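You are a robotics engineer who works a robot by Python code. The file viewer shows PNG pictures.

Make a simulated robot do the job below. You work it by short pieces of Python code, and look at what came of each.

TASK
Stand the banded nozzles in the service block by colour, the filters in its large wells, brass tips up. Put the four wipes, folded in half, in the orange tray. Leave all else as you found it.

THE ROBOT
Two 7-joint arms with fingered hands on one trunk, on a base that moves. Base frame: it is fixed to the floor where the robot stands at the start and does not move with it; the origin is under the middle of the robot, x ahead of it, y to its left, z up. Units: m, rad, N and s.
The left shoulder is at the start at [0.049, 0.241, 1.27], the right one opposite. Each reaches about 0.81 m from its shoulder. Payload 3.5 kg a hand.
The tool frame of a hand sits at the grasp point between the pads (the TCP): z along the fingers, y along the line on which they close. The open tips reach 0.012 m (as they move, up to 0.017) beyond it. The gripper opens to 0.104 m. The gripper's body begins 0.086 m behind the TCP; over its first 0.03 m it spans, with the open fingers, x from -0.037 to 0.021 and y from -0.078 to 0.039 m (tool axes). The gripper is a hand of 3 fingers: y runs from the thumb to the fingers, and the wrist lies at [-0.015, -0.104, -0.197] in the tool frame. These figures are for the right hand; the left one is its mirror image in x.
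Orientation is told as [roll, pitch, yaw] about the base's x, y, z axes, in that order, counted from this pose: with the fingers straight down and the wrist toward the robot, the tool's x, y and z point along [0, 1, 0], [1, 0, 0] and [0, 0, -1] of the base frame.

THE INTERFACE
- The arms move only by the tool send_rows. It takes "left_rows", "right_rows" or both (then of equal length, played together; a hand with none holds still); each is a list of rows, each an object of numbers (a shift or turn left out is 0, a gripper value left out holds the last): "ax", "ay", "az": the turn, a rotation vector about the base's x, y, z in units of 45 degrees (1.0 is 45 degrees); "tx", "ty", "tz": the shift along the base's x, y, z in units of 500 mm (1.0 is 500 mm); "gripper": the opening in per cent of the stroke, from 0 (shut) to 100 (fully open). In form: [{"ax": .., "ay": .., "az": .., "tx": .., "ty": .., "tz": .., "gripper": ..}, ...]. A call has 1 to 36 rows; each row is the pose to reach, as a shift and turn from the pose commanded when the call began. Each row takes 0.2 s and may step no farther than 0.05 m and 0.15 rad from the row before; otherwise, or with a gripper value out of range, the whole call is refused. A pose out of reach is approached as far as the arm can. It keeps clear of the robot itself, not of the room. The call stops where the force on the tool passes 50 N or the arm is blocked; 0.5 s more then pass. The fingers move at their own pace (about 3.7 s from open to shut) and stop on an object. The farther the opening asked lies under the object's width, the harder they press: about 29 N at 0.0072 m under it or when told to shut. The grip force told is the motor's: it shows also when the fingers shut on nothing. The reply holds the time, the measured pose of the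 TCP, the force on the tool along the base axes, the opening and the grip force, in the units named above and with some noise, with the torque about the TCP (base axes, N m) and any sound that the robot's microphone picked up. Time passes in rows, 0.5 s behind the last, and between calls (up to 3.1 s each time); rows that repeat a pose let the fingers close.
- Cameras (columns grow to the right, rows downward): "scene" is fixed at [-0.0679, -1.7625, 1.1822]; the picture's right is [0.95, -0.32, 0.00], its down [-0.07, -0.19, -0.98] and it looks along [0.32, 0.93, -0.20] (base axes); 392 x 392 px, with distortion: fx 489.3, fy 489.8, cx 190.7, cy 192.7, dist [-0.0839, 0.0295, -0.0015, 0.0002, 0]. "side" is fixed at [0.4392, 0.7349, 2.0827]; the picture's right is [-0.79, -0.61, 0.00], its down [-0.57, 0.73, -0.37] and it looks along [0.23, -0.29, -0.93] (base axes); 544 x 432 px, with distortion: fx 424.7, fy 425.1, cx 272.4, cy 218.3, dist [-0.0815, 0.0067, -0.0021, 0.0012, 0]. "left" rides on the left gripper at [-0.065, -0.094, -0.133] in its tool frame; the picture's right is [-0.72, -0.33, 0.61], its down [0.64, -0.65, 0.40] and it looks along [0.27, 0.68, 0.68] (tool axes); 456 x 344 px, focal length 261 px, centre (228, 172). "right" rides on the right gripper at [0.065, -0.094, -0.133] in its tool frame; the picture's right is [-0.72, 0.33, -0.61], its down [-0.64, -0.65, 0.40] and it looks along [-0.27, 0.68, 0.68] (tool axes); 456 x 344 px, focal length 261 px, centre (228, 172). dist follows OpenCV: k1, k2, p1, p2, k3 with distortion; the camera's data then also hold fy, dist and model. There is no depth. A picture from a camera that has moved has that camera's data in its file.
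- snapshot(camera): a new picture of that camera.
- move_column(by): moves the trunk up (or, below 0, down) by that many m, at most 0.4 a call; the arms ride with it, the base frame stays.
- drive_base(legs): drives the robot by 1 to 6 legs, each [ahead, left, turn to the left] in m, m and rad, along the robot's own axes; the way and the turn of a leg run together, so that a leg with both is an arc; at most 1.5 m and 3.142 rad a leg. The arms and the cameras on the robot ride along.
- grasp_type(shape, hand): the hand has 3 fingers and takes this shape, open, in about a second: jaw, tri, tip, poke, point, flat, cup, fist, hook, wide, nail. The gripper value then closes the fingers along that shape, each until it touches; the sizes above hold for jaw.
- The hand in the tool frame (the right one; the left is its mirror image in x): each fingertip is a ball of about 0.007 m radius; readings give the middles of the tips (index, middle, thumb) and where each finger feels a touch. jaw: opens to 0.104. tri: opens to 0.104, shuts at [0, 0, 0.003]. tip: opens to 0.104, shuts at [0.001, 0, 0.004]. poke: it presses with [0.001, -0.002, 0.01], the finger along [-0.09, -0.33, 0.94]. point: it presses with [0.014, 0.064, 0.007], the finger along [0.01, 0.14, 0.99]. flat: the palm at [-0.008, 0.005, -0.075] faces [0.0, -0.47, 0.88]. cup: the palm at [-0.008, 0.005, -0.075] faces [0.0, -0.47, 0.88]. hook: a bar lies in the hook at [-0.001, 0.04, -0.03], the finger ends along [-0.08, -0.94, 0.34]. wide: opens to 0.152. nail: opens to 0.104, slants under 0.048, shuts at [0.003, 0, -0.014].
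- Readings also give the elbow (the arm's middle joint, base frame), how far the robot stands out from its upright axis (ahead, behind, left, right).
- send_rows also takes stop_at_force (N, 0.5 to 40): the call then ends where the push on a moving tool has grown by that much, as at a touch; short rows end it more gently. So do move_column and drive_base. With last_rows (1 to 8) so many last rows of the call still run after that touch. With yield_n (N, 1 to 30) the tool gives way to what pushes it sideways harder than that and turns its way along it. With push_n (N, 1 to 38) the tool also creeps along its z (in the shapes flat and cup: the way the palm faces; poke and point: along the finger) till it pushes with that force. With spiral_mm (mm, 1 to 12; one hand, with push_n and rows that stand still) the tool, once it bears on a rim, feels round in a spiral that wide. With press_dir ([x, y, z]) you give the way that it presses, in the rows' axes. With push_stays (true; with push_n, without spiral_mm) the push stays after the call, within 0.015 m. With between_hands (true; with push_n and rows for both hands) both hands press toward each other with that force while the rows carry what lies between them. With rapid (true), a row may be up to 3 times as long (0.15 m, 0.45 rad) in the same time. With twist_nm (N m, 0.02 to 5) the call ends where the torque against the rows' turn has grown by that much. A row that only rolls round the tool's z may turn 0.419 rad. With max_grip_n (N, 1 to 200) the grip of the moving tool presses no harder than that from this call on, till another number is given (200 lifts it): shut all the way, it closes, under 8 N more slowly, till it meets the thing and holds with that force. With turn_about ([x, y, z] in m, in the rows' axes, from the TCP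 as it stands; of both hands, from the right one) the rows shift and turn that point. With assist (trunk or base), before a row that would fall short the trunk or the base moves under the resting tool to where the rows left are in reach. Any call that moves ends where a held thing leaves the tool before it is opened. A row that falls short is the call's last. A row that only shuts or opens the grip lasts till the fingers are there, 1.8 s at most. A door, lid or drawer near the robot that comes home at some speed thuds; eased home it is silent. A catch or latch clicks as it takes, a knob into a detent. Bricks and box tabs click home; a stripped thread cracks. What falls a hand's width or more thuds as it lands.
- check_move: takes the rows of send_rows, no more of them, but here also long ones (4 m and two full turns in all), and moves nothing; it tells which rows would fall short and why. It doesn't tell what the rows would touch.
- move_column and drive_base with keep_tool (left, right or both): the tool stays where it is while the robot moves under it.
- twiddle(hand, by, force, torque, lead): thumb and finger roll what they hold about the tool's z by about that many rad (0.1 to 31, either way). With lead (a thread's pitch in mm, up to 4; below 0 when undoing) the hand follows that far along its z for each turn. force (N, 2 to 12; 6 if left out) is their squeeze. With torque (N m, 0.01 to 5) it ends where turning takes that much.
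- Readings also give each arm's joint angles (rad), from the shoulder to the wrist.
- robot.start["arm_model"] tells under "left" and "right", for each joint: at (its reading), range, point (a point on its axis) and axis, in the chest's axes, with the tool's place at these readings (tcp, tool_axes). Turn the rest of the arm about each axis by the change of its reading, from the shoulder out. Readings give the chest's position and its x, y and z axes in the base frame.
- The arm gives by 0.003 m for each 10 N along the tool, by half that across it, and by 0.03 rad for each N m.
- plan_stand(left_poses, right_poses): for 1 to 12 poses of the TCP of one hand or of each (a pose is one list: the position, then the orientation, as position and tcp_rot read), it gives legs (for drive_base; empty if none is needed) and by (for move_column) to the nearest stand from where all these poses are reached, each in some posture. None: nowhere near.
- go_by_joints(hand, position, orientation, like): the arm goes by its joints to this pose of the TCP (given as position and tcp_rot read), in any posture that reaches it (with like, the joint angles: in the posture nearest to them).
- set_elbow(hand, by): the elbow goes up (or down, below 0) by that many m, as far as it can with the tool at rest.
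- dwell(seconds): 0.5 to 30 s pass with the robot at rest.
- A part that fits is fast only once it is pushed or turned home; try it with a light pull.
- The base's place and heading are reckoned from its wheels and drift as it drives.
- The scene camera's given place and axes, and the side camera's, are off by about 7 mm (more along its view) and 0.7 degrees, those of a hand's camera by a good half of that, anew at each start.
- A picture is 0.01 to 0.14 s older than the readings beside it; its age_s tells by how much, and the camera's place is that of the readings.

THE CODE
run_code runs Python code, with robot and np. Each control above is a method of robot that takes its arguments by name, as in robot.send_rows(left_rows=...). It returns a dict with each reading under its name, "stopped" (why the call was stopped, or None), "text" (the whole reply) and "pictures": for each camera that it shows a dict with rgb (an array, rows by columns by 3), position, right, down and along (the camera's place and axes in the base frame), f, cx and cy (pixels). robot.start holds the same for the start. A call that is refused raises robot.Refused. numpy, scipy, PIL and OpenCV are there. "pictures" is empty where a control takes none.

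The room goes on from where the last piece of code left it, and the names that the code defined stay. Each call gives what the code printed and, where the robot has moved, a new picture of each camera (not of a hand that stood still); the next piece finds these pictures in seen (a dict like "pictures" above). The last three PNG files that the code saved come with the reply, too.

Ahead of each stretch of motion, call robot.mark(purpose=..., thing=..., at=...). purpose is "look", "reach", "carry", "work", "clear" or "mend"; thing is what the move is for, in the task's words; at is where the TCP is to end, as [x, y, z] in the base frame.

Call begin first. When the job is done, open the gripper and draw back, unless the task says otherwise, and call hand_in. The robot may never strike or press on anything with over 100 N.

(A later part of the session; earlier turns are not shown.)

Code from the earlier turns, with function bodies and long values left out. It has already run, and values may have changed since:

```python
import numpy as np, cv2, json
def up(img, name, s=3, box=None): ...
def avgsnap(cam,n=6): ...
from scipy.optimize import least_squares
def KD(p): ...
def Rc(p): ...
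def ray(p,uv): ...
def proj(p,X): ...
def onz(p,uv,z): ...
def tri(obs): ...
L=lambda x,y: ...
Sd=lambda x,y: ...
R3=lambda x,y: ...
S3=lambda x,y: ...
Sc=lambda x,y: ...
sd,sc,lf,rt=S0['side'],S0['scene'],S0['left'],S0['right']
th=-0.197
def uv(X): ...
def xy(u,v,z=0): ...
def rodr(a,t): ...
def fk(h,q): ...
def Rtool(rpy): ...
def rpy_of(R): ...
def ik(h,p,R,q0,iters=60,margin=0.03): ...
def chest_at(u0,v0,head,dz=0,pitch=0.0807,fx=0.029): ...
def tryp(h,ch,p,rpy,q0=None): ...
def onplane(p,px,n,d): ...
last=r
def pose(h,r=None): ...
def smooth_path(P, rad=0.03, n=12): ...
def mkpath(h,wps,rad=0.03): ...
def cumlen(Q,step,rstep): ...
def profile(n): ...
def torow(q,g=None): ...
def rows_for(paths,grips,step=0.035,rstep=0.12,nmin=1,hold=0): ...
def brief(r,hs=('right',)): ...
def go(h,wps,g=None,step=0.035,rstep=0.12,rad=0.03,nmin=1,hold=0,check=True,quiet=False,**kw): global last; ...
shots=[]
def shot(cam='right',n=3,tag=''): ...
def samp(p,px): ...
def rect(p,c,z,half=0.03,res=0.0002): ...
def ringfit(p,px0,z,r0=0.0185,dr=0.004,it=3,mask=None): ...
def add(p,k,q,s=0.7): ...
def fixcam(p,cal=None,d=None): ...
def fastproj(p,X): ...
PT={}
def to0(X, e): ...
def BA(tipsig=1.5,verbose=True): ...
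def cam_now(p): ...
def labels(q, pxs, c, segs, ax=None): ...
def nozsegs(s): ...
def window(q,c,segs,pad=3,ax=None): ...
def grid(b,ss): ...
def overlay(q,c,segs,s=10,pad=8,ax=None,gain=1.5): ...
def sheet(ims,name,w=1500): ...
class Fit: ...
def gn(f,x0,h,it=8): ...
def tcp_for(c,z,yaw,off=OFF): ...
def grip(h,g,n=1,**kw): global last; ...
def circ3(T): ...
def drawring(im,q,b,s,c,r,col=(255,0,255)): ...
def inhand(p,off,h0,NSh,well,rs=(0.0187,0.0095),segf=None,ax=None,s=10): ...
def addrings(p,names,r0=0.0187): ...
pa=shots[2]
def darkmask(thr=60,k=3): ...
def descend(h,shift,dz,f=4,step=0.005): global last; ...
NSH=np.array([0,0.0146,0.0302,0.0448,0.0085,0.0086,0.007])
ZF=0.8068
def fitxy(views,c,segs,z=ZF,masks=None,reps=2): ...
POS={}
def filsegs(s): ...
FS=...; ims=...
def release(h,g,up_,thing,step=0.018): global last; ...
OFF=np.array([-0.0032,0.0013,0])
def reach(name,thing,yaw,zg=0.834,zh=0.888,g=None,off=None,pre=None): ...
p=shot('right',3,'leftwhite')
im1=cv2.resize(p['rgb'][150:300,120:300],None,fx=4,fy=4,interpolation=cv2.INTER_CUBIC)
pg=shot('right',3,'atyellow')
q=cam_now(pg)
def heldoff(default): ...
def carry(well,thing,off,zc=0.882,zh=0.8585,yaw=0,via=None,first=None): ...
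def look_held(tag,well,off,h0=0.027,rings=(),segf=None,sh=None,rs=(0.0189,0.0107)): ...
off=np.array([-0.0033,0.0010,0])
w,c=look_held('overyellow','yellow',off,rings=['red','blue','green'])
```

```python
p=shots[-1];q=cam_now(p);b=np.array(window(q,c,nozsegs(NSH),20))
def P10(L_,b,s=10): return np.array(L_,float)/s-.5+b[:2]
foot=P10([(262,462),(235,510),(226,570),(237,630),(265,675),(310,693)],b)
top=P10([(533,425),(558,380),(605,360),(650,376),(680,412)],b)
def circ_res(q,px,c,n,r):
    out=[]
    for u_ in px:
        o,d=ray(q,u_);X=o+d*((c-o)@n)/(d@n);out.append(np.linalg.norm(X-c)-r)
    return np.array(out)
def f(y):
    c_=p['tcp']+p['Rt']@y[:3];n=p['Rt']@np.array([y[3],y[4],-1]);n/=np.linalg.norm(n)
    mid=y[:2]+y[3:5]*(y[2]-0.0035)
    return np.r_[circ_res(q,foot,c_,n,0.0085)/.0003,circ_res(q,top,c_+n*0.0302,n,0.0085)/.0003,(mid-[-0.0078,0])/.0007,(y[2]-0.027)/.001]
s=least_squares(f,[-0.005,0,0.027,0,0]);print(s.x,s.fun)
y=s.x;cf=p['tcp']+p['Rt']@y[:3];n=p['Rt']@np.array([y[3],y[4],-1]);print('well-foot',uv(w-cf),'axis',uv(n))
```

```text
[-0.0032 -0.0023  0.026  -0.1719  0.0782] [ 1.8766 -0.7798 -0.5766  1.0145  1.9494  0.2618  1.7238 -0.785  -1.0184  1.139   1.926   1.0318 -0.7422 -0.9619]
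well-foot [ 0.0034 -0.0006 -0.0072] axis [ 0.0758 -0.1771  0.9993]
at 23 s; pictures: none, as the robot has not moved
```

```python
def insert(h,w,cf,n,depth=0.0155,f=4,step=0.005,k=2):
    global last
    p0,_=pose(h); rv=np.cross(n,[0,0,1.]); d=w-cf; dz=cf[2]-(w[2]-depth)
    rows=[]; z1=min(0.003,max(cf[2]-w[2]-0.003,0))
    for i in range(k): s_=(i+1)/k; rows.append(torow(np.r_[d[:2]*s_,-z1*s_,rv*s_]))
    m=int(np.ceil((dz-z1)/step))
    for i in range(m): rows.append(torow(np.r_[d[:2],-z1-(dz-z1)*(i+1)/m,rv]))
    last=robot.send_rows(**{h+'_rows':rows},stop_at_force=f,turn_about=list(map(float,cf-p0))); brief(last,(h,))
    p1,R1=pose(h); ft=p1+R1@(_.T@(cf-p0)); print('foot now',uv(ft),'rel. well',uv(ft-w))
insert('right',w,cf,n*0.9,k=3)
p=shot('right',3,'inyellow'); up(p['rgb'],'right.png',8,(150,160,300,290))
```

```text
t 24.2 stopped: stopped in row 6 (right hand): the force on the tool changed by as much as was asked; the commanded pose now lies on the row's line, as far along as the tool got
right uvz [0.6958 0.3077 0.8503] rot [-0.157, -0.07, -0.194] F [-1.6, 0.9, 0.1] open 0.0078 grip 11.2 elbow [0.476  0.0726 1.109 ]
  > right_touch: [[-0.0005, 0.0006, 0.0036], [-0.0111, 0.0089, 0.0042], [-0.0028, -0.0077, 0.0031]]
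  > right joints allow a turn about the tool's z of: [1.92, -1.047]
  > stopped in row 6 (right hand): the force on the tool changed by as much as was asked; the commanded pose now lies on the row's line, as far along as the tool got
foot now [0.6953 0.3005 0.825 ] rel. well [ 0.0003  0.0009 -0.0005]
at 24 s; pictures: scene, right, side, right.png
```

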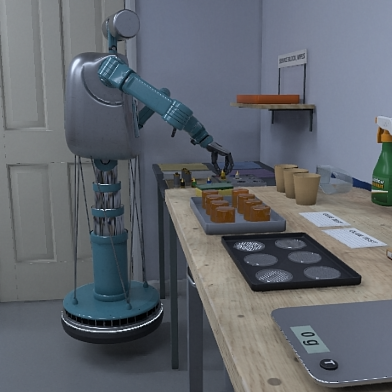

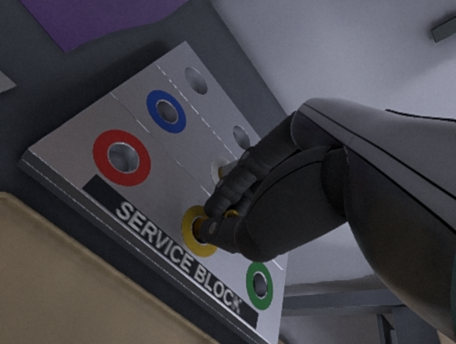

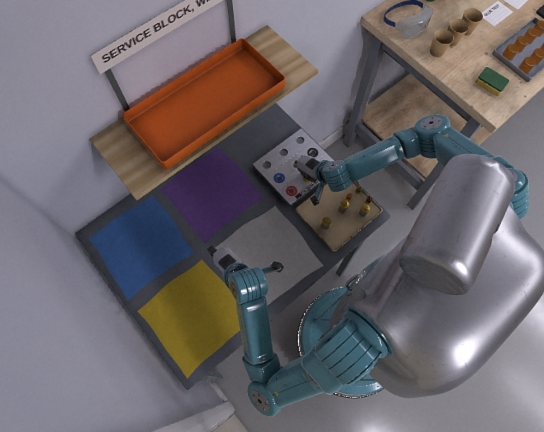

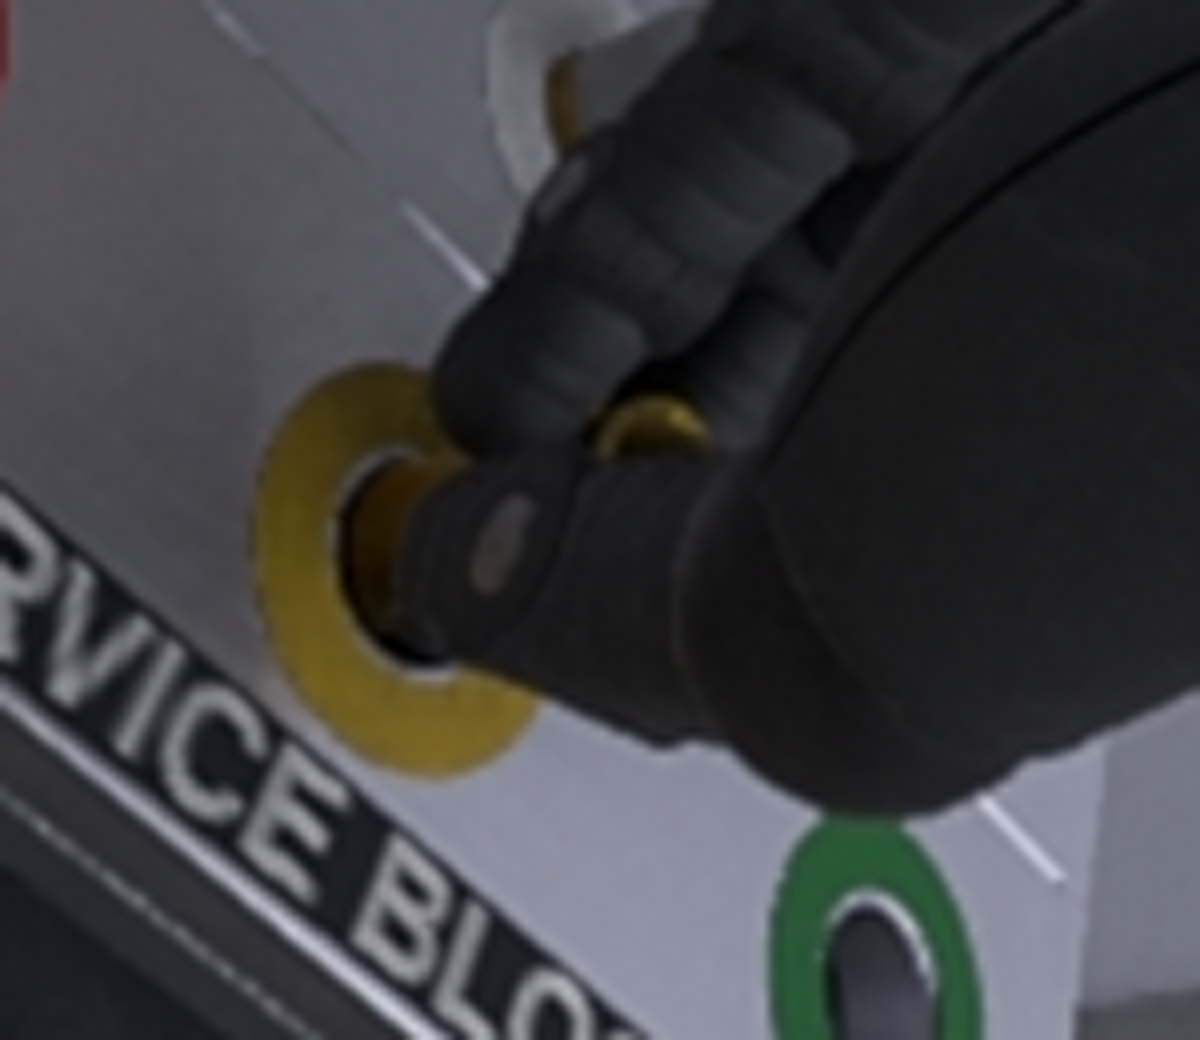

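```python
heldoff(OFF)
p=shot('right',10,'inyellow2');p['ep']=1;q=cam_now(p)
for k in ['red','blue','yellow']:
    px,r_,e,n_=ringfit(q,fastproj(q,PT[k]),PT[k][2],r0=0.0189,dr=0.003);print(k,uv(onz(q,px,PT[k][2])-PT[k]),r_,e,n_)
im=rect(q,PT['yellow'],PT['yellow'][2],0.022,0.00005)
im=(255*(im/255.)**0.55).astype(np.uint8)
for r_ in (0.0107,0.0189,0.0085): cv2.circle(im,(440,440),int(r_/0.00005),(255,0,255),1)
im2=cv2.resize(p['rgb'][195:250,180:250],None,fx=14,fy=14,interpolation=cv2.INTER_CUBIC);im2=(255*(im2/255.)**0.55).astype(np.uint8)
sheet([im,im2],'a.png',2000)
```

```text
touch circle [-0.0104 -0.0011] 0.010049575523923635
red [0.0003 0.     0.    ] 0.01897903553936691 5.164081518856459e-05 72
blue [ 0.0002 -0.      0.    ] 0.01896102825283877 5.391700317724547e-05 72
yellow [ 0.0004 -0.      0.    ] 0.01894446655444246 5.335345854683496e-05 55
at 24 s; pictures: a.png
```

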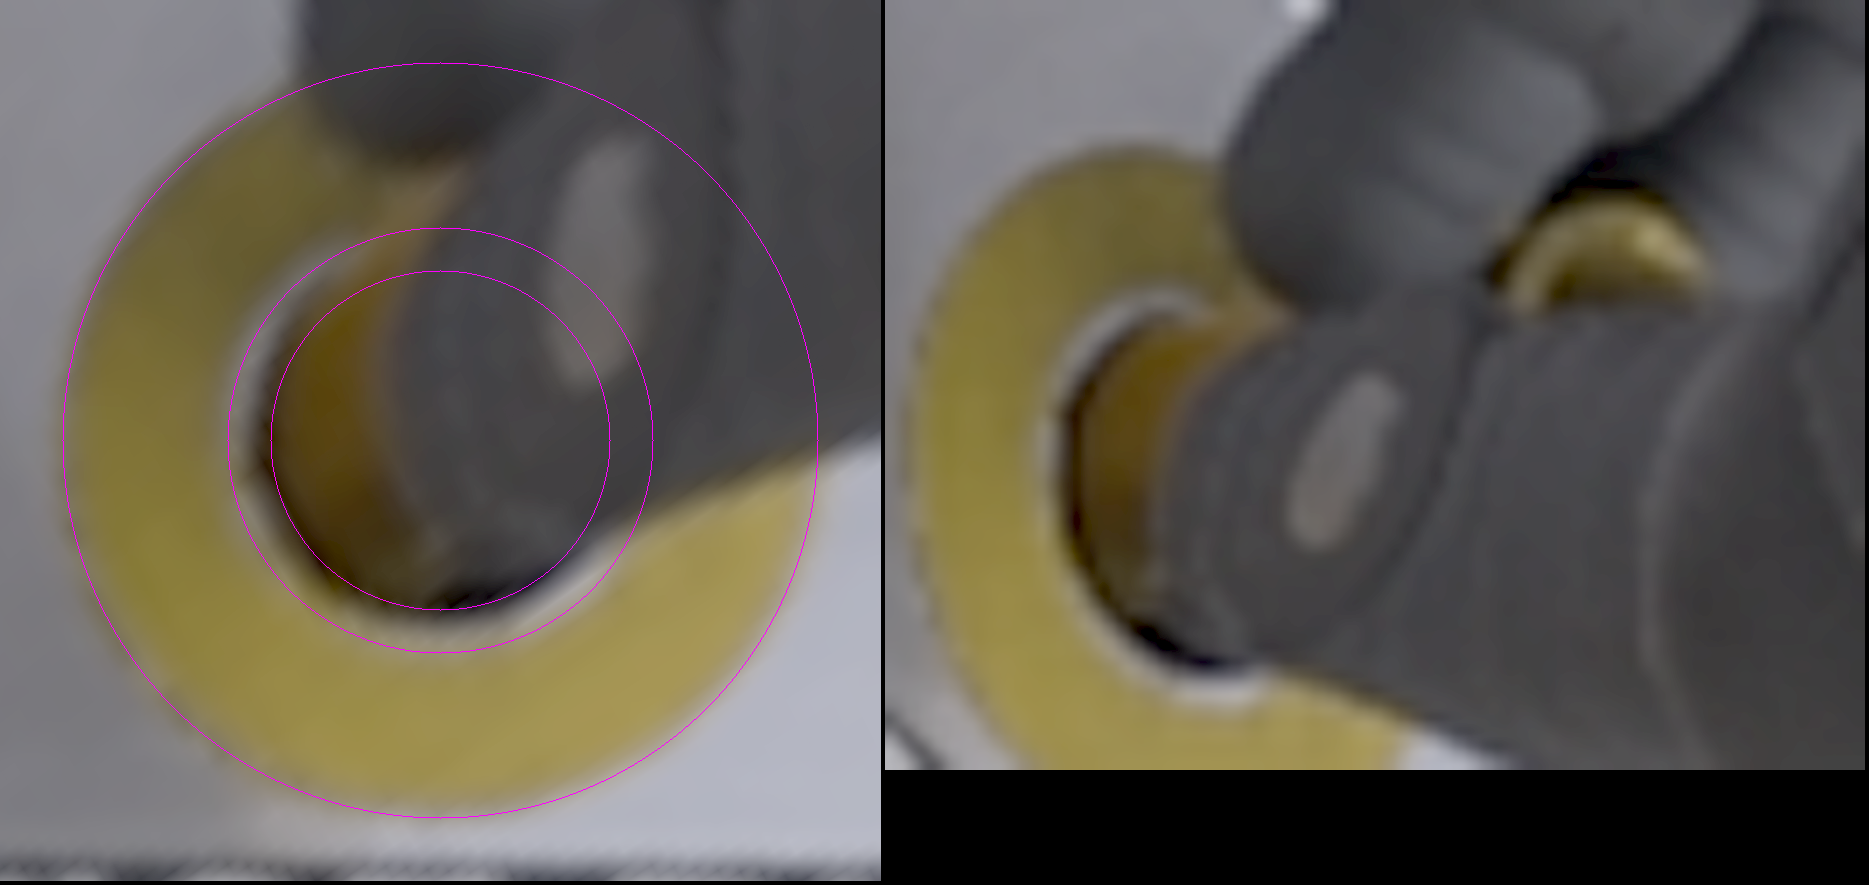

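```python
descend('right',xy(-0.0006,0.0008),0.012,f=5,step=0.003)
heldoff(OFF)
p=shot('right',4,'inyellow3')
im2=cv2.resize(p['rgb'][185:260,170:260],None,fx=12,fy=12,interpolation=cv2.INTER_CUBIC);im2=(255*(im2/255.)**0.55).astype(np.uint8)
sheet([im2],'a.png',2000)
```

```text
t 25.2 stopped: None
right uvz [0.6954 0.3083 0.8401] rot [-0.157, -0.072, -0.194] F [0.0, 0.6, 3.4] open 0.0078 grip 11.9 elbow [0.4735 0.0751 1.104 ]
  > right_touch: [[-0.0002, 0.0001, 0.0029], [-0.0107, 0.008, 0.0039], [-0.0029, -0.0088, 0.0022]]
  > right joints allow a turn about the tool's z of: [1.92, -1.047]
touch circle [-0.0099 -0.0018] 0.009860646882368027
at 25 s; pictures: scene, right, side, a.png
```

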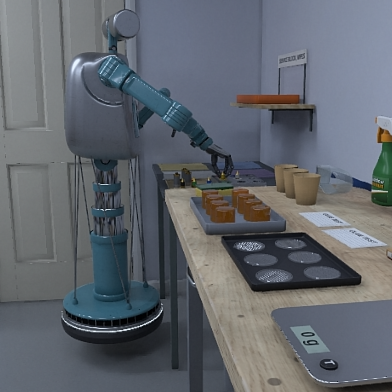

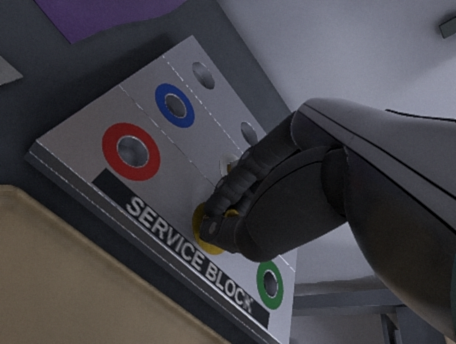

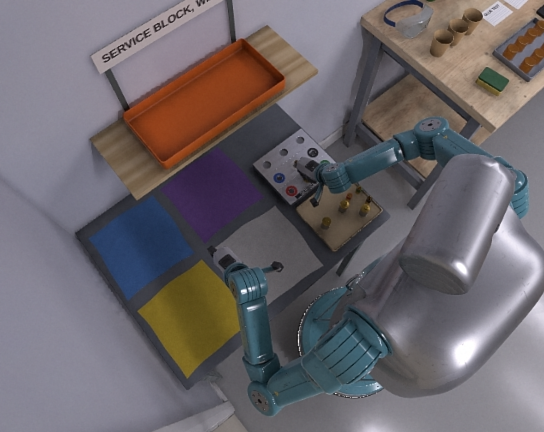

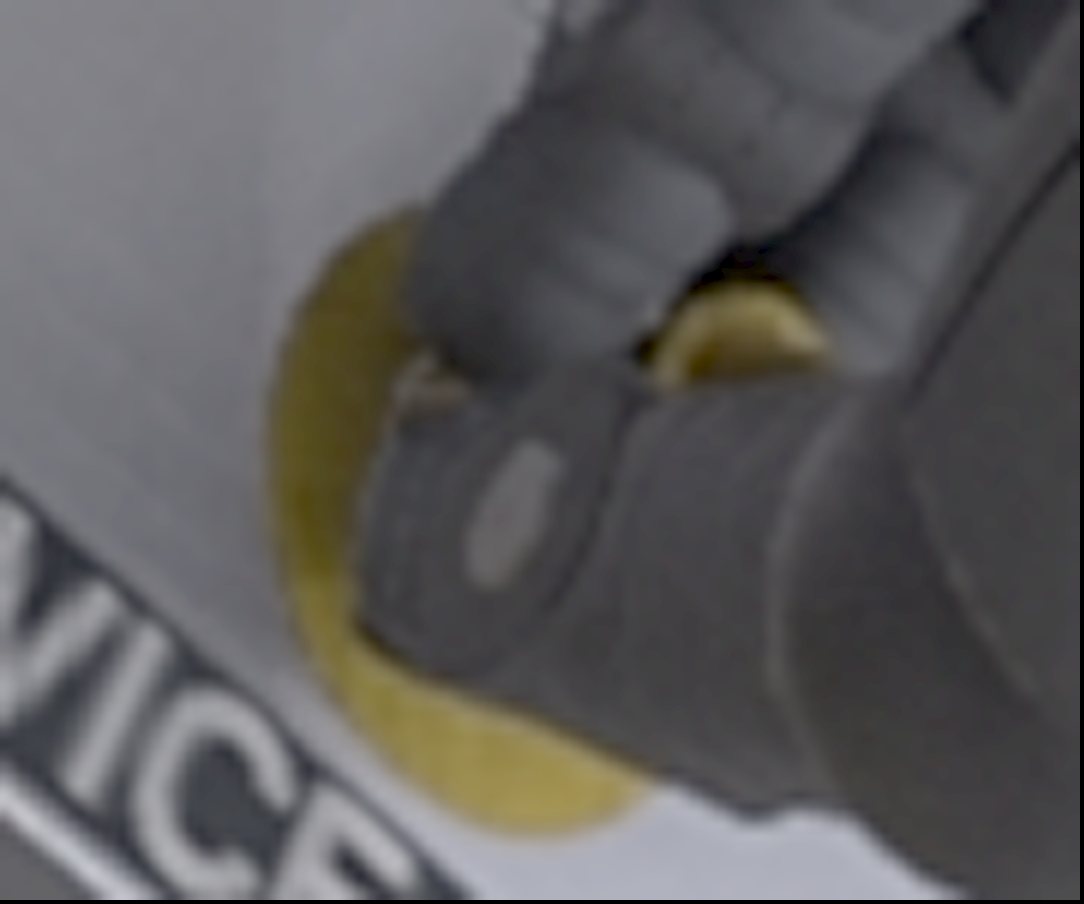

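```python
OFF=np.array([-0.0016,0.0010,0])
release('right',31,0.04,'yellow nozzle')
p=shot('right',3,'leftyellow'); im1=cv2.resize(p['rgb'][150:300,120:300],None,fx=4,fy=4,interpolation=cv2.INTER_CUBIC)
reach('blue','blue nozzle',0.0)
def check_at(name,segs=None,extra=[]):
    global pg
    pg=shot('right',3,'at'+name); pg['ep']=1; q=cam_now(pg); segs=segs or nozsegs(NSH)
    x=fitxy([pg],POS[name],segs,masks=darkmask(45) if name!='black' else None)
    print('fit shift',uv(x-POS[name][:2]),'in tool',pg['Rt'].T@(np.r_[x,ZF]-pg['tcp']))
    sheet(extra+[overlay(q,np.r_[POS[name][:2],ZF],segs,7,30)],'a.png',1900)
check_at('blue',extra=[im1])
```

```text
t 27.6 stopped: None
right uvz [0.695  0.308  0.8788] rot [-0.157, -0.072, -0.194] F [-0.4, 0.1, 0.2] open 0.0339 grip 0.1 elbow [0.4784 0.0659 1.118 ]
  > right joints allow a turn about the tool's z of: [2.269, -2.793]
t 29.7 stopped: None
right uvz [0.618  0.2214 0.8335] rot [0.0, -0.004, -0.197] F [-0.6, -0.1, 0.2] open 0.0339 grip 0.1 elbow [ 0.4008 -0.0311  1.129 ]
  > right joints allow a turn about the tool's z of: [1.92, -0.873]
target [0.6183 0.2219 0.834 ]
fit shift [-0.0006  0.      0.    ] in tool [-0.0011  0.0007  0.0267]
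at 30 s; pictures: scene, right, side, a.png
```

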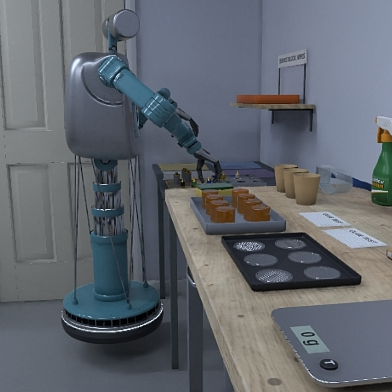

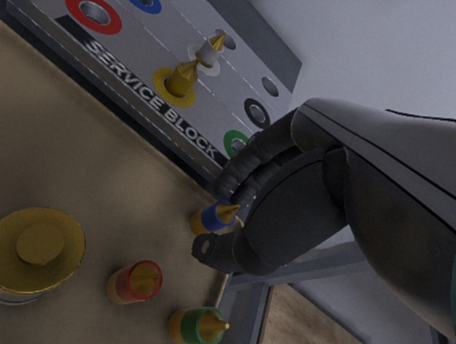

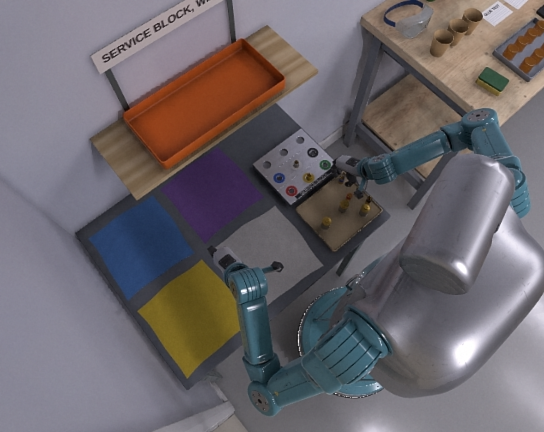

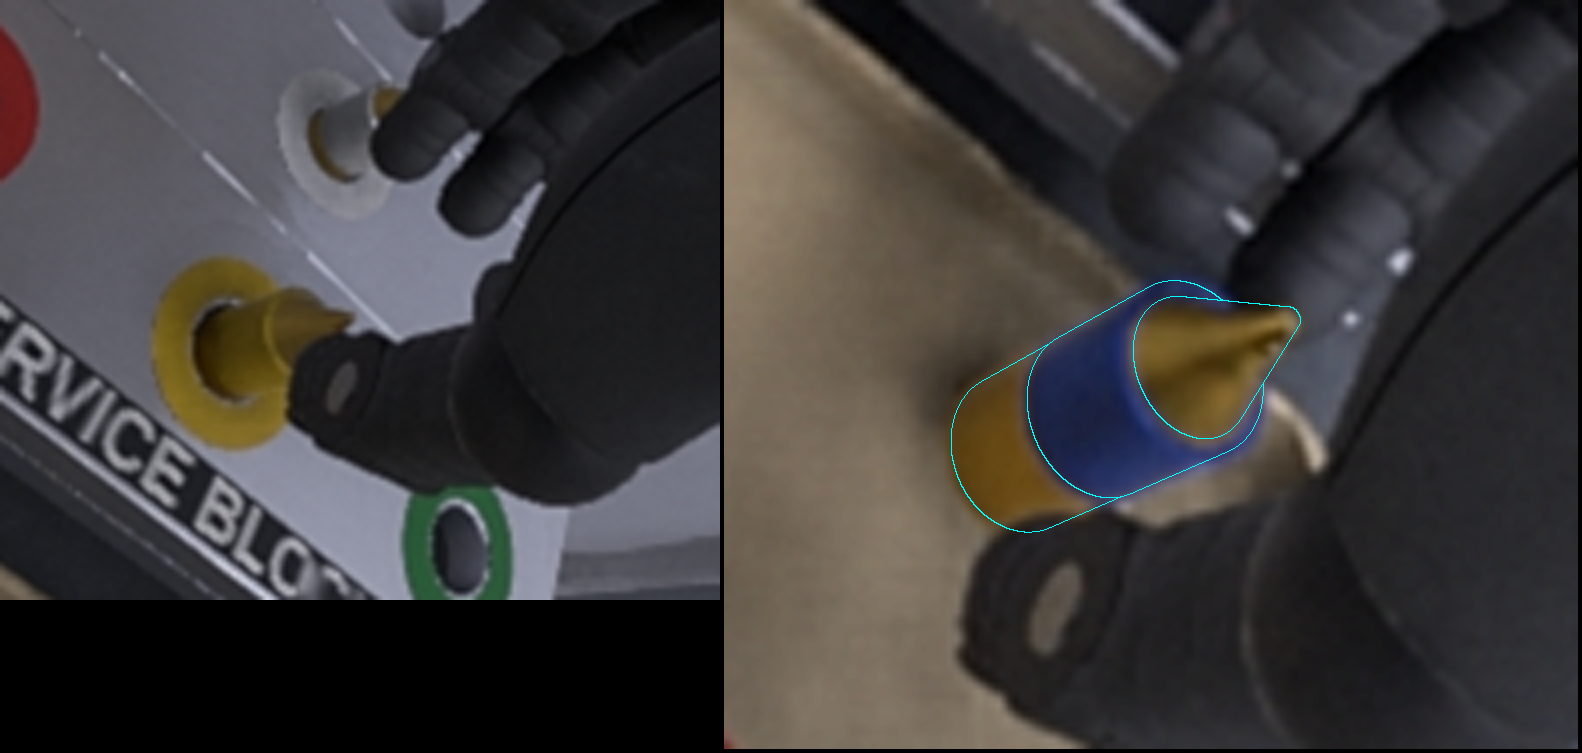

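```python
grip('right',9.5,max_grip_n=12); heldoff(OFF)
def ingrip(name,segs=None):
    p=shot('right',3,'grip'+name); q=cam_now(p)
    sheet([overlay(q,np.r_[POS[name][:2],ZF],segs or nozsegs(NSH),9,20,gain=1.8)],'a.png')
ingrip('blue')
```

```text
t 30.8 stopped: None
right uvz [0.6184 0.2214 0.8336] rot [0.0, -0.004, -0.197] F [-0.4, 0.1, 0.3] open 0.0139 grip 8.2 elbow [ 0.4008 -0.0311  1.129 ]
  > left_mean force: [0.16, 0.21, 0.3]
  > right_mean force: [-0.42, -0.01, 0.29]
  > right_touch: [[0.0049, 0.0083, 0.0035], [-0.0071, 0.008, 0.0036], [0.0005, -0.0085, 0.0019]]
  > right joints allow a turn about the tool's z of: [1.92, -0.873]
[[0.0061, 0.0122, 0.0036], [-0.011, 0.0127, 0.0039], [-0.0006, -0.0135, 0.0023]]
touch circle [-0.0009  0.0008] 0.009454282190629939
at 31 s; pictures: scene, right, side, a.png
```

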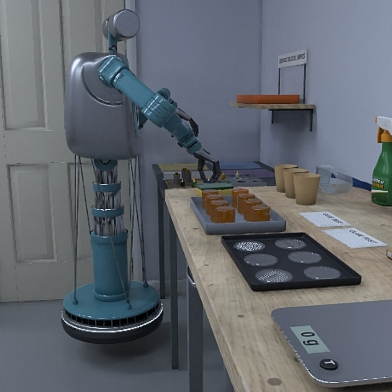

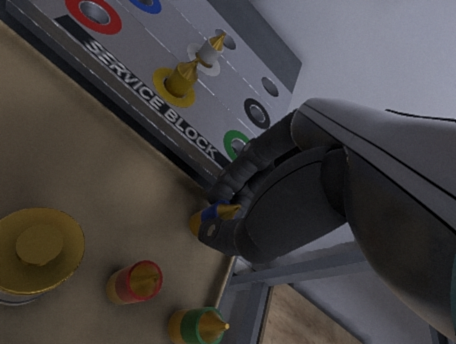

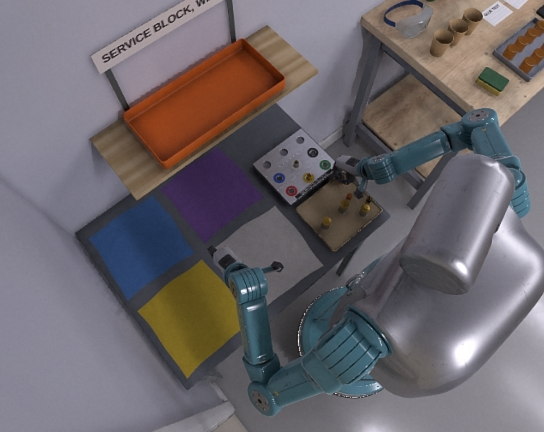

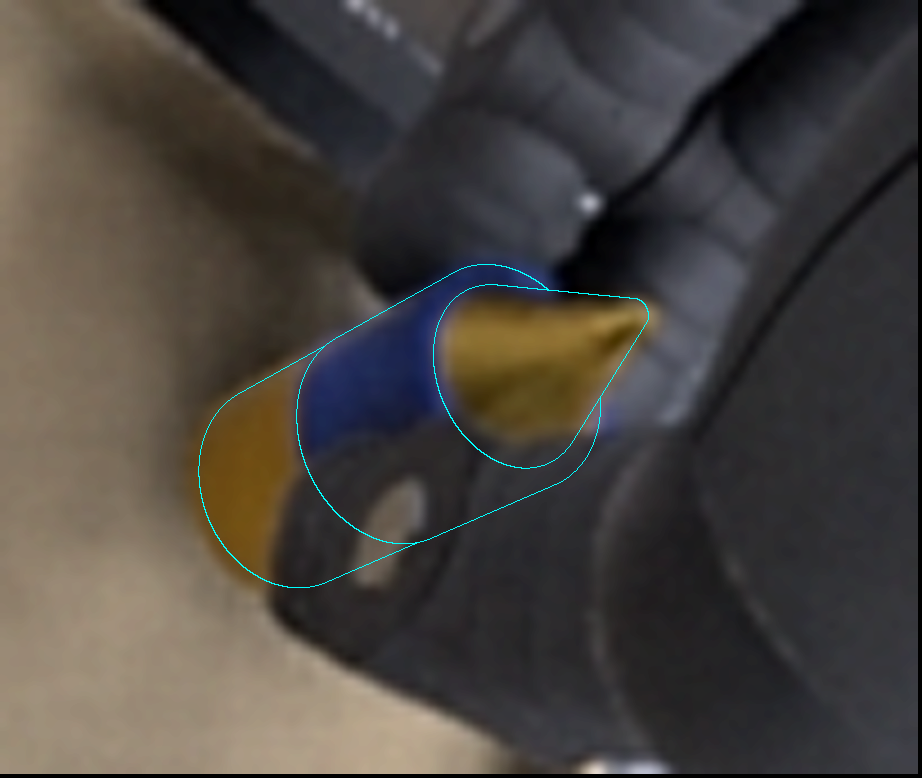

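```python
off=np.array([-0.0006,0.0002,0])
carry('blue','blue nozzle',off,zc=0.898); heldoff(OFF)
w,c=look_held('overblue','blue',off,rings=['blue','red'])
```

```text
t 33.9 stopped: None
right uvz [0.757  0.3756 0.8587] rot [0.002, 0.004, -0.195] F [-0.4, 0.3, -0.1] open 0.0122 grip 10.2 elbow [0.5017 0.1328 1.117 ]
  > right_touch: [[0.0046, 0.0079, 0.0032], [-0.0083, 0.008, 0.0033], [0.0001, -0.0072, 0.0028]]
  > right joints allow a turn about the tool's z of: [1.222, -0.873]
target [0.7568 0.3751 0.8585]
touch circle [-0.0019  0.0016] 0.009040095289912472
blue [ 0.0005 -0.0006  0.    ] 0.019 6e-05 58
red [ 0.0003 -0.0006  0.    ] 0.019 4e-05 54
well - foot [ 0.0003 -0.0012 -0.0062]
at 34 s; pictures: scene, right, side, a.png
```

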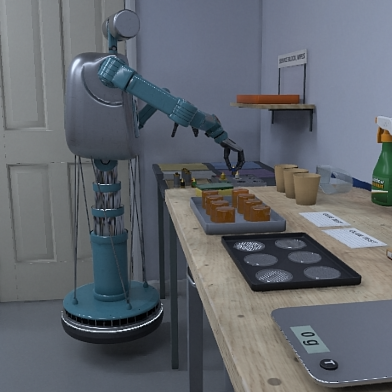

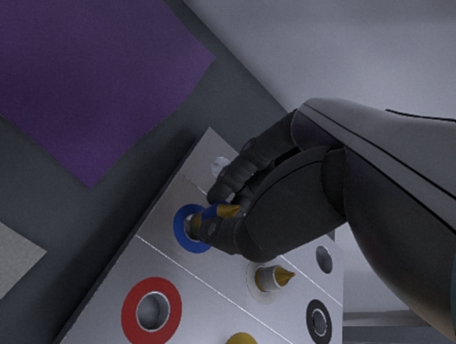

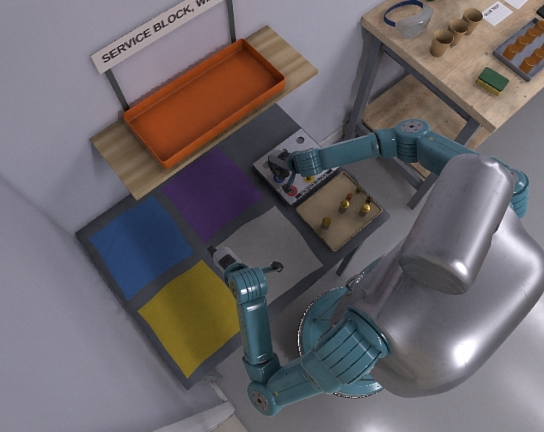

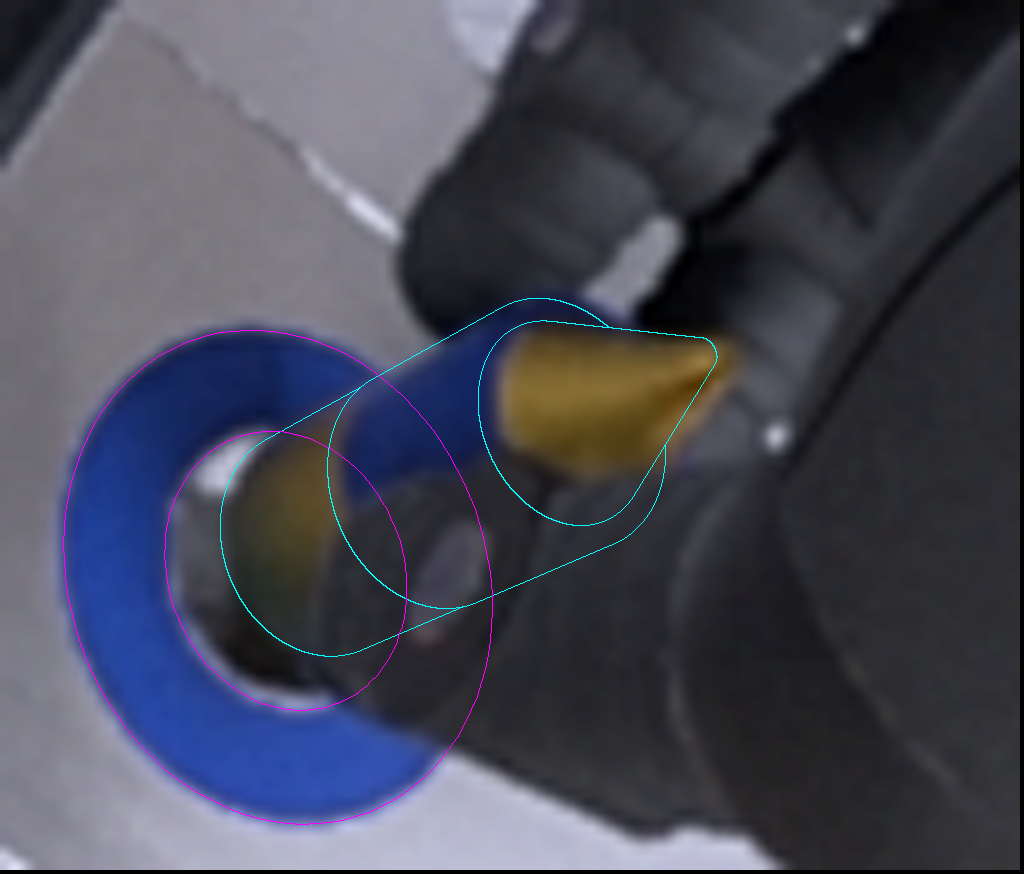

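```python
Rt=pose('right')[1]
insert('right',w+xy(0,0.0002),c,Rt@np.array([-0.02,0.02,-1]),depth=0.0135,f=5,k=1)
p=shot('right',3,'inblue'); up(p['rgb'],'right.png',6,(150,160,300,290))
```

```text
t 35.4 stopped: None
right uvz [0.7569 0.3755 0.8406] rot [-0.019, -0.021, -0.195] F [-0.9, 0.1, 4.3] open 0.0128 grip 11.2 elbow [0.4994 0.1394 1.111 ]
  > right_touch: [[0.0032, 0.0077, 0.0037], [-0.0084, 0.0072, 0.0034], [-0.0007, -0.0083, 0.0031]]
  > right joints allow a turn about the tool's z of: [1.047, -0.873]
foot now [0.7577 0.3744 0.8136] rel. well [ 0.0003  0.0003 -0.0119]
at 35 s; pictures: scene, right, side, right.png
```

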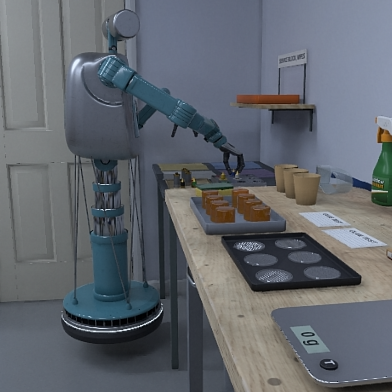

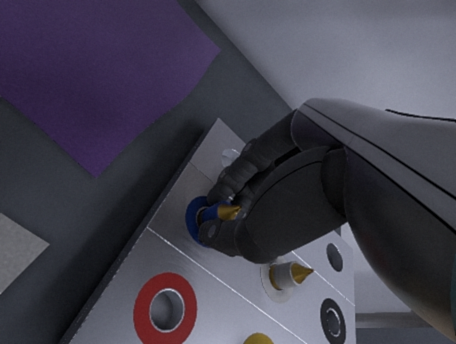

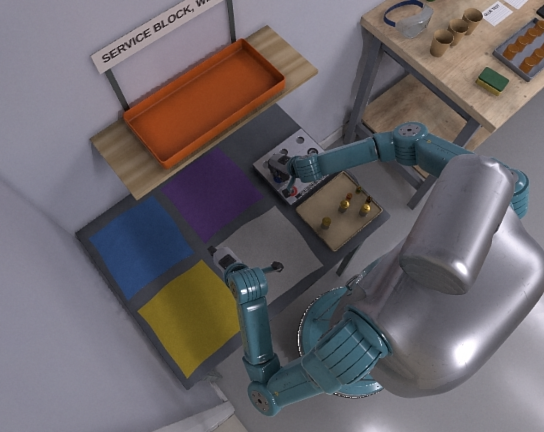

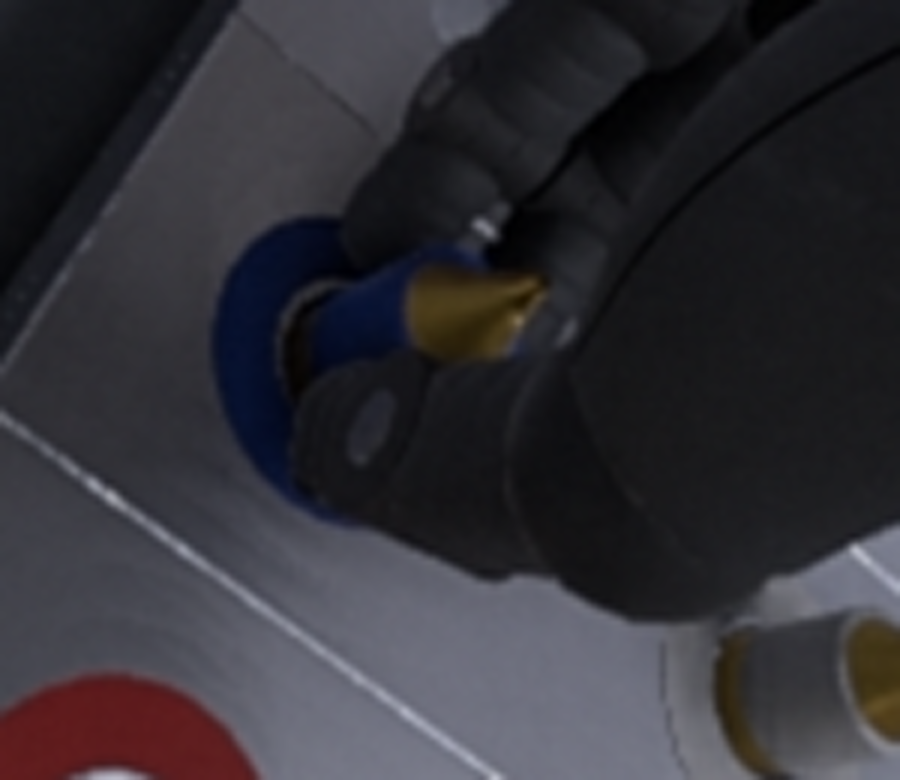

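```python
ST={p['tag']:p for p in shots}
for p in shots: p['ep']=1
ims=[]
for n,vs in [('red',['atblue']),('green',['atblue'])]:
    x=fitxy([ST[t_] for t_ in vs],POS[n],nozsegs(NSH));print(n,uv(x),uv(x-POS[n]));
    if n=='green': POS['black']=POS['black']+(x-POS[n])
    POS[n]=x; ims+=[overlay(cam_now(ST[t_]),np.r_[x,ZF],nozsegs(NSH),6,4) for t_ in vs]
ims.append(overlay(cam_now(ST['atyellow']),np.r_[POS['black'],ZF],nozsegs(NSH),6,4))
sheet(ims,'b.png')
release('right',31,0.04,'blue nozzle')
p=shot('right',3,'leftblue'); im1=cv2.resize(p['rgb'][150:300,120:300],None,fx=4,fy=4,interpolation=cv2.INTER_CUBIC)
t=tcp_for(POS['black'],0.834,th+0.88,OFF)
rows=rows_for({'right':mkpath('right',[(xy(0.6,0.25,0.897),[0,0,th+0.6]),(np.r_[t[:2],0.885],[0,0,th+0.88]),(t,None)],0.018)},{},0.028)
print(robot.check_move(**rows)['text'])
```

```text
red [0.558  0.2451 0.    ] [-0.0003  0.0003  0.    ]
green [0.5555 0.2023 0.    ] [-0.0007  0.0003  0.    ]
t 38.6 stopped: None
right uvz [0.7564 0.3746 0.8792] rot [-0.019, -0.021, -0.195] F [0.0, 0.3, -0.1] open 0.0325 grip 0.0 elbow [0.5058 0.1275 1.125 ]
  > right joints allow a turn about the tool's z of: [1.222, -1.745]
every row is in reach
right fingertips at the last pose, as now bent (base frame): [[0.55, 0.12, 0.83], [0.561, 0.107, 0.83], [0.518, 0.085, 0.831]]
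at 39 s; pictures: scene, right, side, b.png
```

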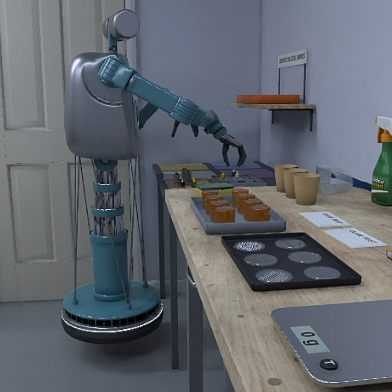

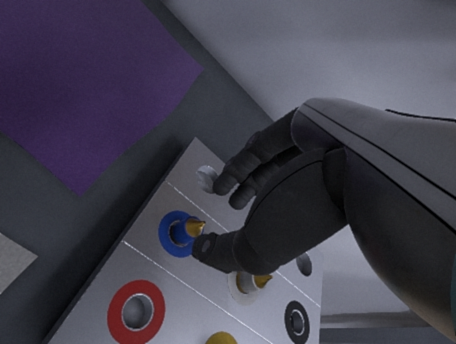

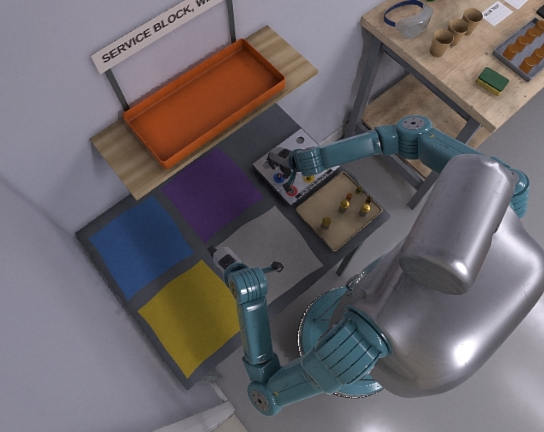

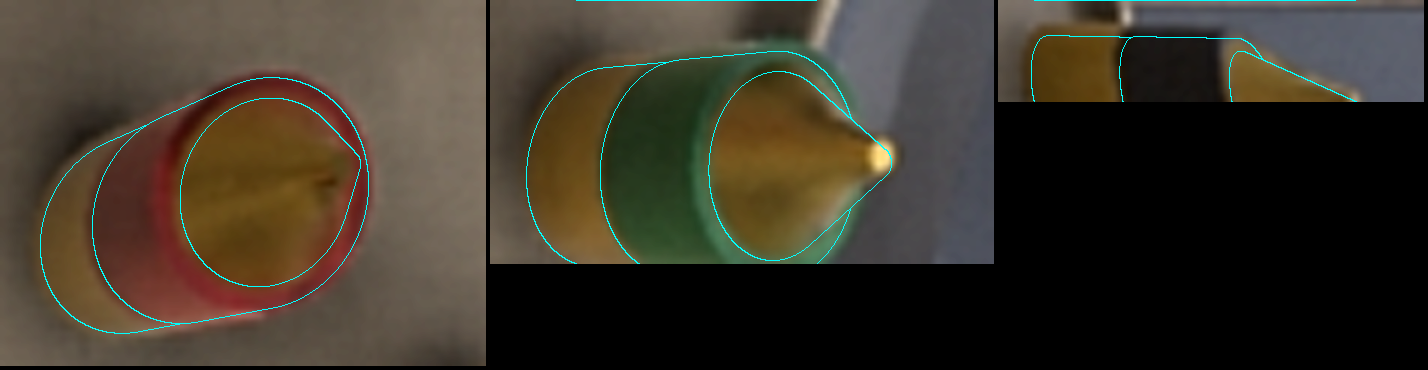

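```python
NSH=np.array([0,0.0146,0.0302,0.0448,0.0087,0.0089,0.0072])
POS['black']=POS['black']+xy(0.0004,0)[:2]
reach('black','black nozzle',0.88,zh=0.888,pre=[(xy(0.6,0.26,0.897),[0,0,th+0.58])])
check_at('black')
```

```text
t 42.0 stopped: None
right uvz [0.5061 0.2036 0.8333] rot [0.0, 0.004, 0.679] F [0.0, 0.0, 0.1] open 0.0325 grip 0.0 elbow [ 0.3379 -0.0886  1.186 ]
  > right joints allow a turn about the tool's z of: [1.745, -0.175]
target [0.5063 0.2035 0.834 ]
fit shift [-0.0004  0.0004  0.    ] in tool [-0.0012  0.0012  0.0265]
at 42 s; pictures: scene, right, side, a.png
```

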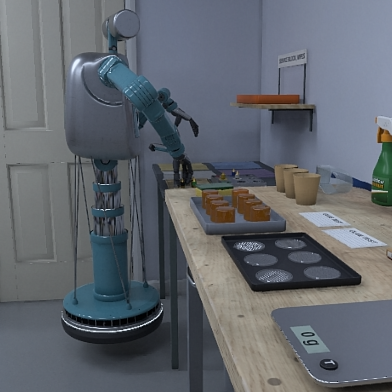

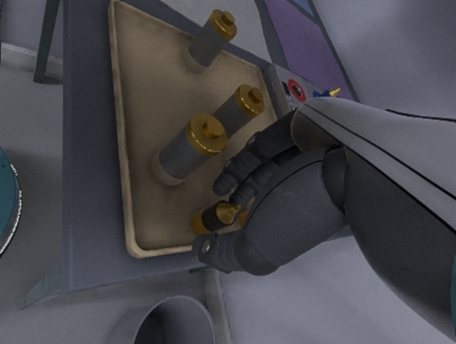

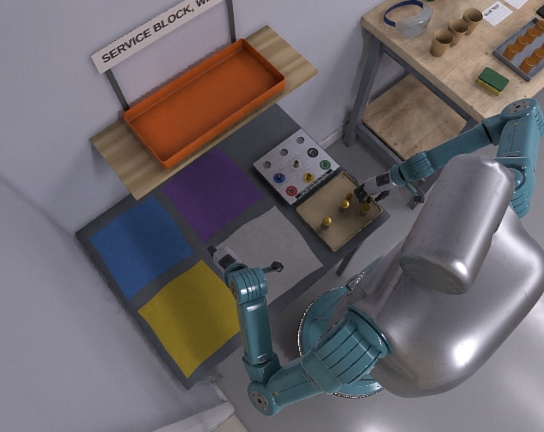

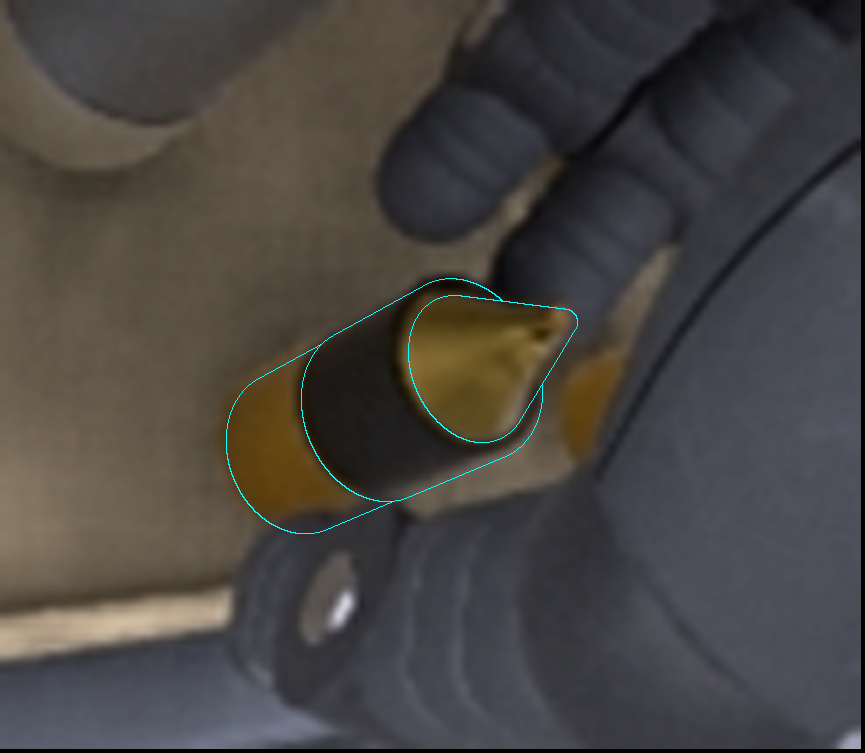

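```python
grip('right',9.5,max_grip_n=12); cc,rr=heldoff(OFF)
assert cc is not None and np.linalg.norm(cc-[-0.0015,0.001])<0.003
off=np.array([-0.0008,0.0004,0])
carry('black','black nozzle',off,zc=0.893); heldoff(OFF)
w,c=look_held('overblack','black',off,rings=['black','green'])
```

```text
t 43.4 stopped: None
right uvz [0.5062 0.2035 0.8334] rot [-0.002, 0.004, 0.679] F [0.0, -0.1, 0.3] open 0.0142 grip 9.2 elbow [ 0.3379 -0.0886  1.187 ]
  > left_mean force: [0.44, 0.0, 0.55]
  > right_mean force: [-0.02, -0.06, 0.4]
  > right_touch: [[0.0028, 0.0073, 0.0027], [-0.0084, 0.0079, 0.0028], [-0.0007, -0.0083, 0.0017]]
  > right joints allow a turn about the tool's z of: [1.745, -0.175]
[[0.0058, 0.0103, 0.0031], [-0.011, 0.0116, 0.0032], [-0.0006, -0.0142, 0.0024]]
touch circle [-0.0032  0.0004] 0.00909522900180323
t 46.8 stopped: None
right uvz [0.7569 0.2259 0.8587] rot [0.002, -0.003, -0.196] F [0.2, 0.1, -0.1] open 0.0125 grip 10.1 elbow [0.4672 0.0198 1.147 ]
  > right_touch: [[0.0031, 0.0075, 0.0027], [-0.0081, 0.0084, 0.0043], [-0.0002, -0.0087, 0.0025]]
  > right joints allow a turn about the tool's z of: [1.745, -0.524]
target [0.7561 0.2255 0.8585]
touch circle [-0.0031  0.0003] 0.009487437465457991
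black [ 0.0001 -0.0007  0.    ] 0.0189 6e-05 60
green [ 0.     -0.0007  0.    ] 0.0191 4e-05 53
well - foot [-0.0008 -0.0012 -0.0062]
at 47 s; pictures: scene, right, side, a.png
```

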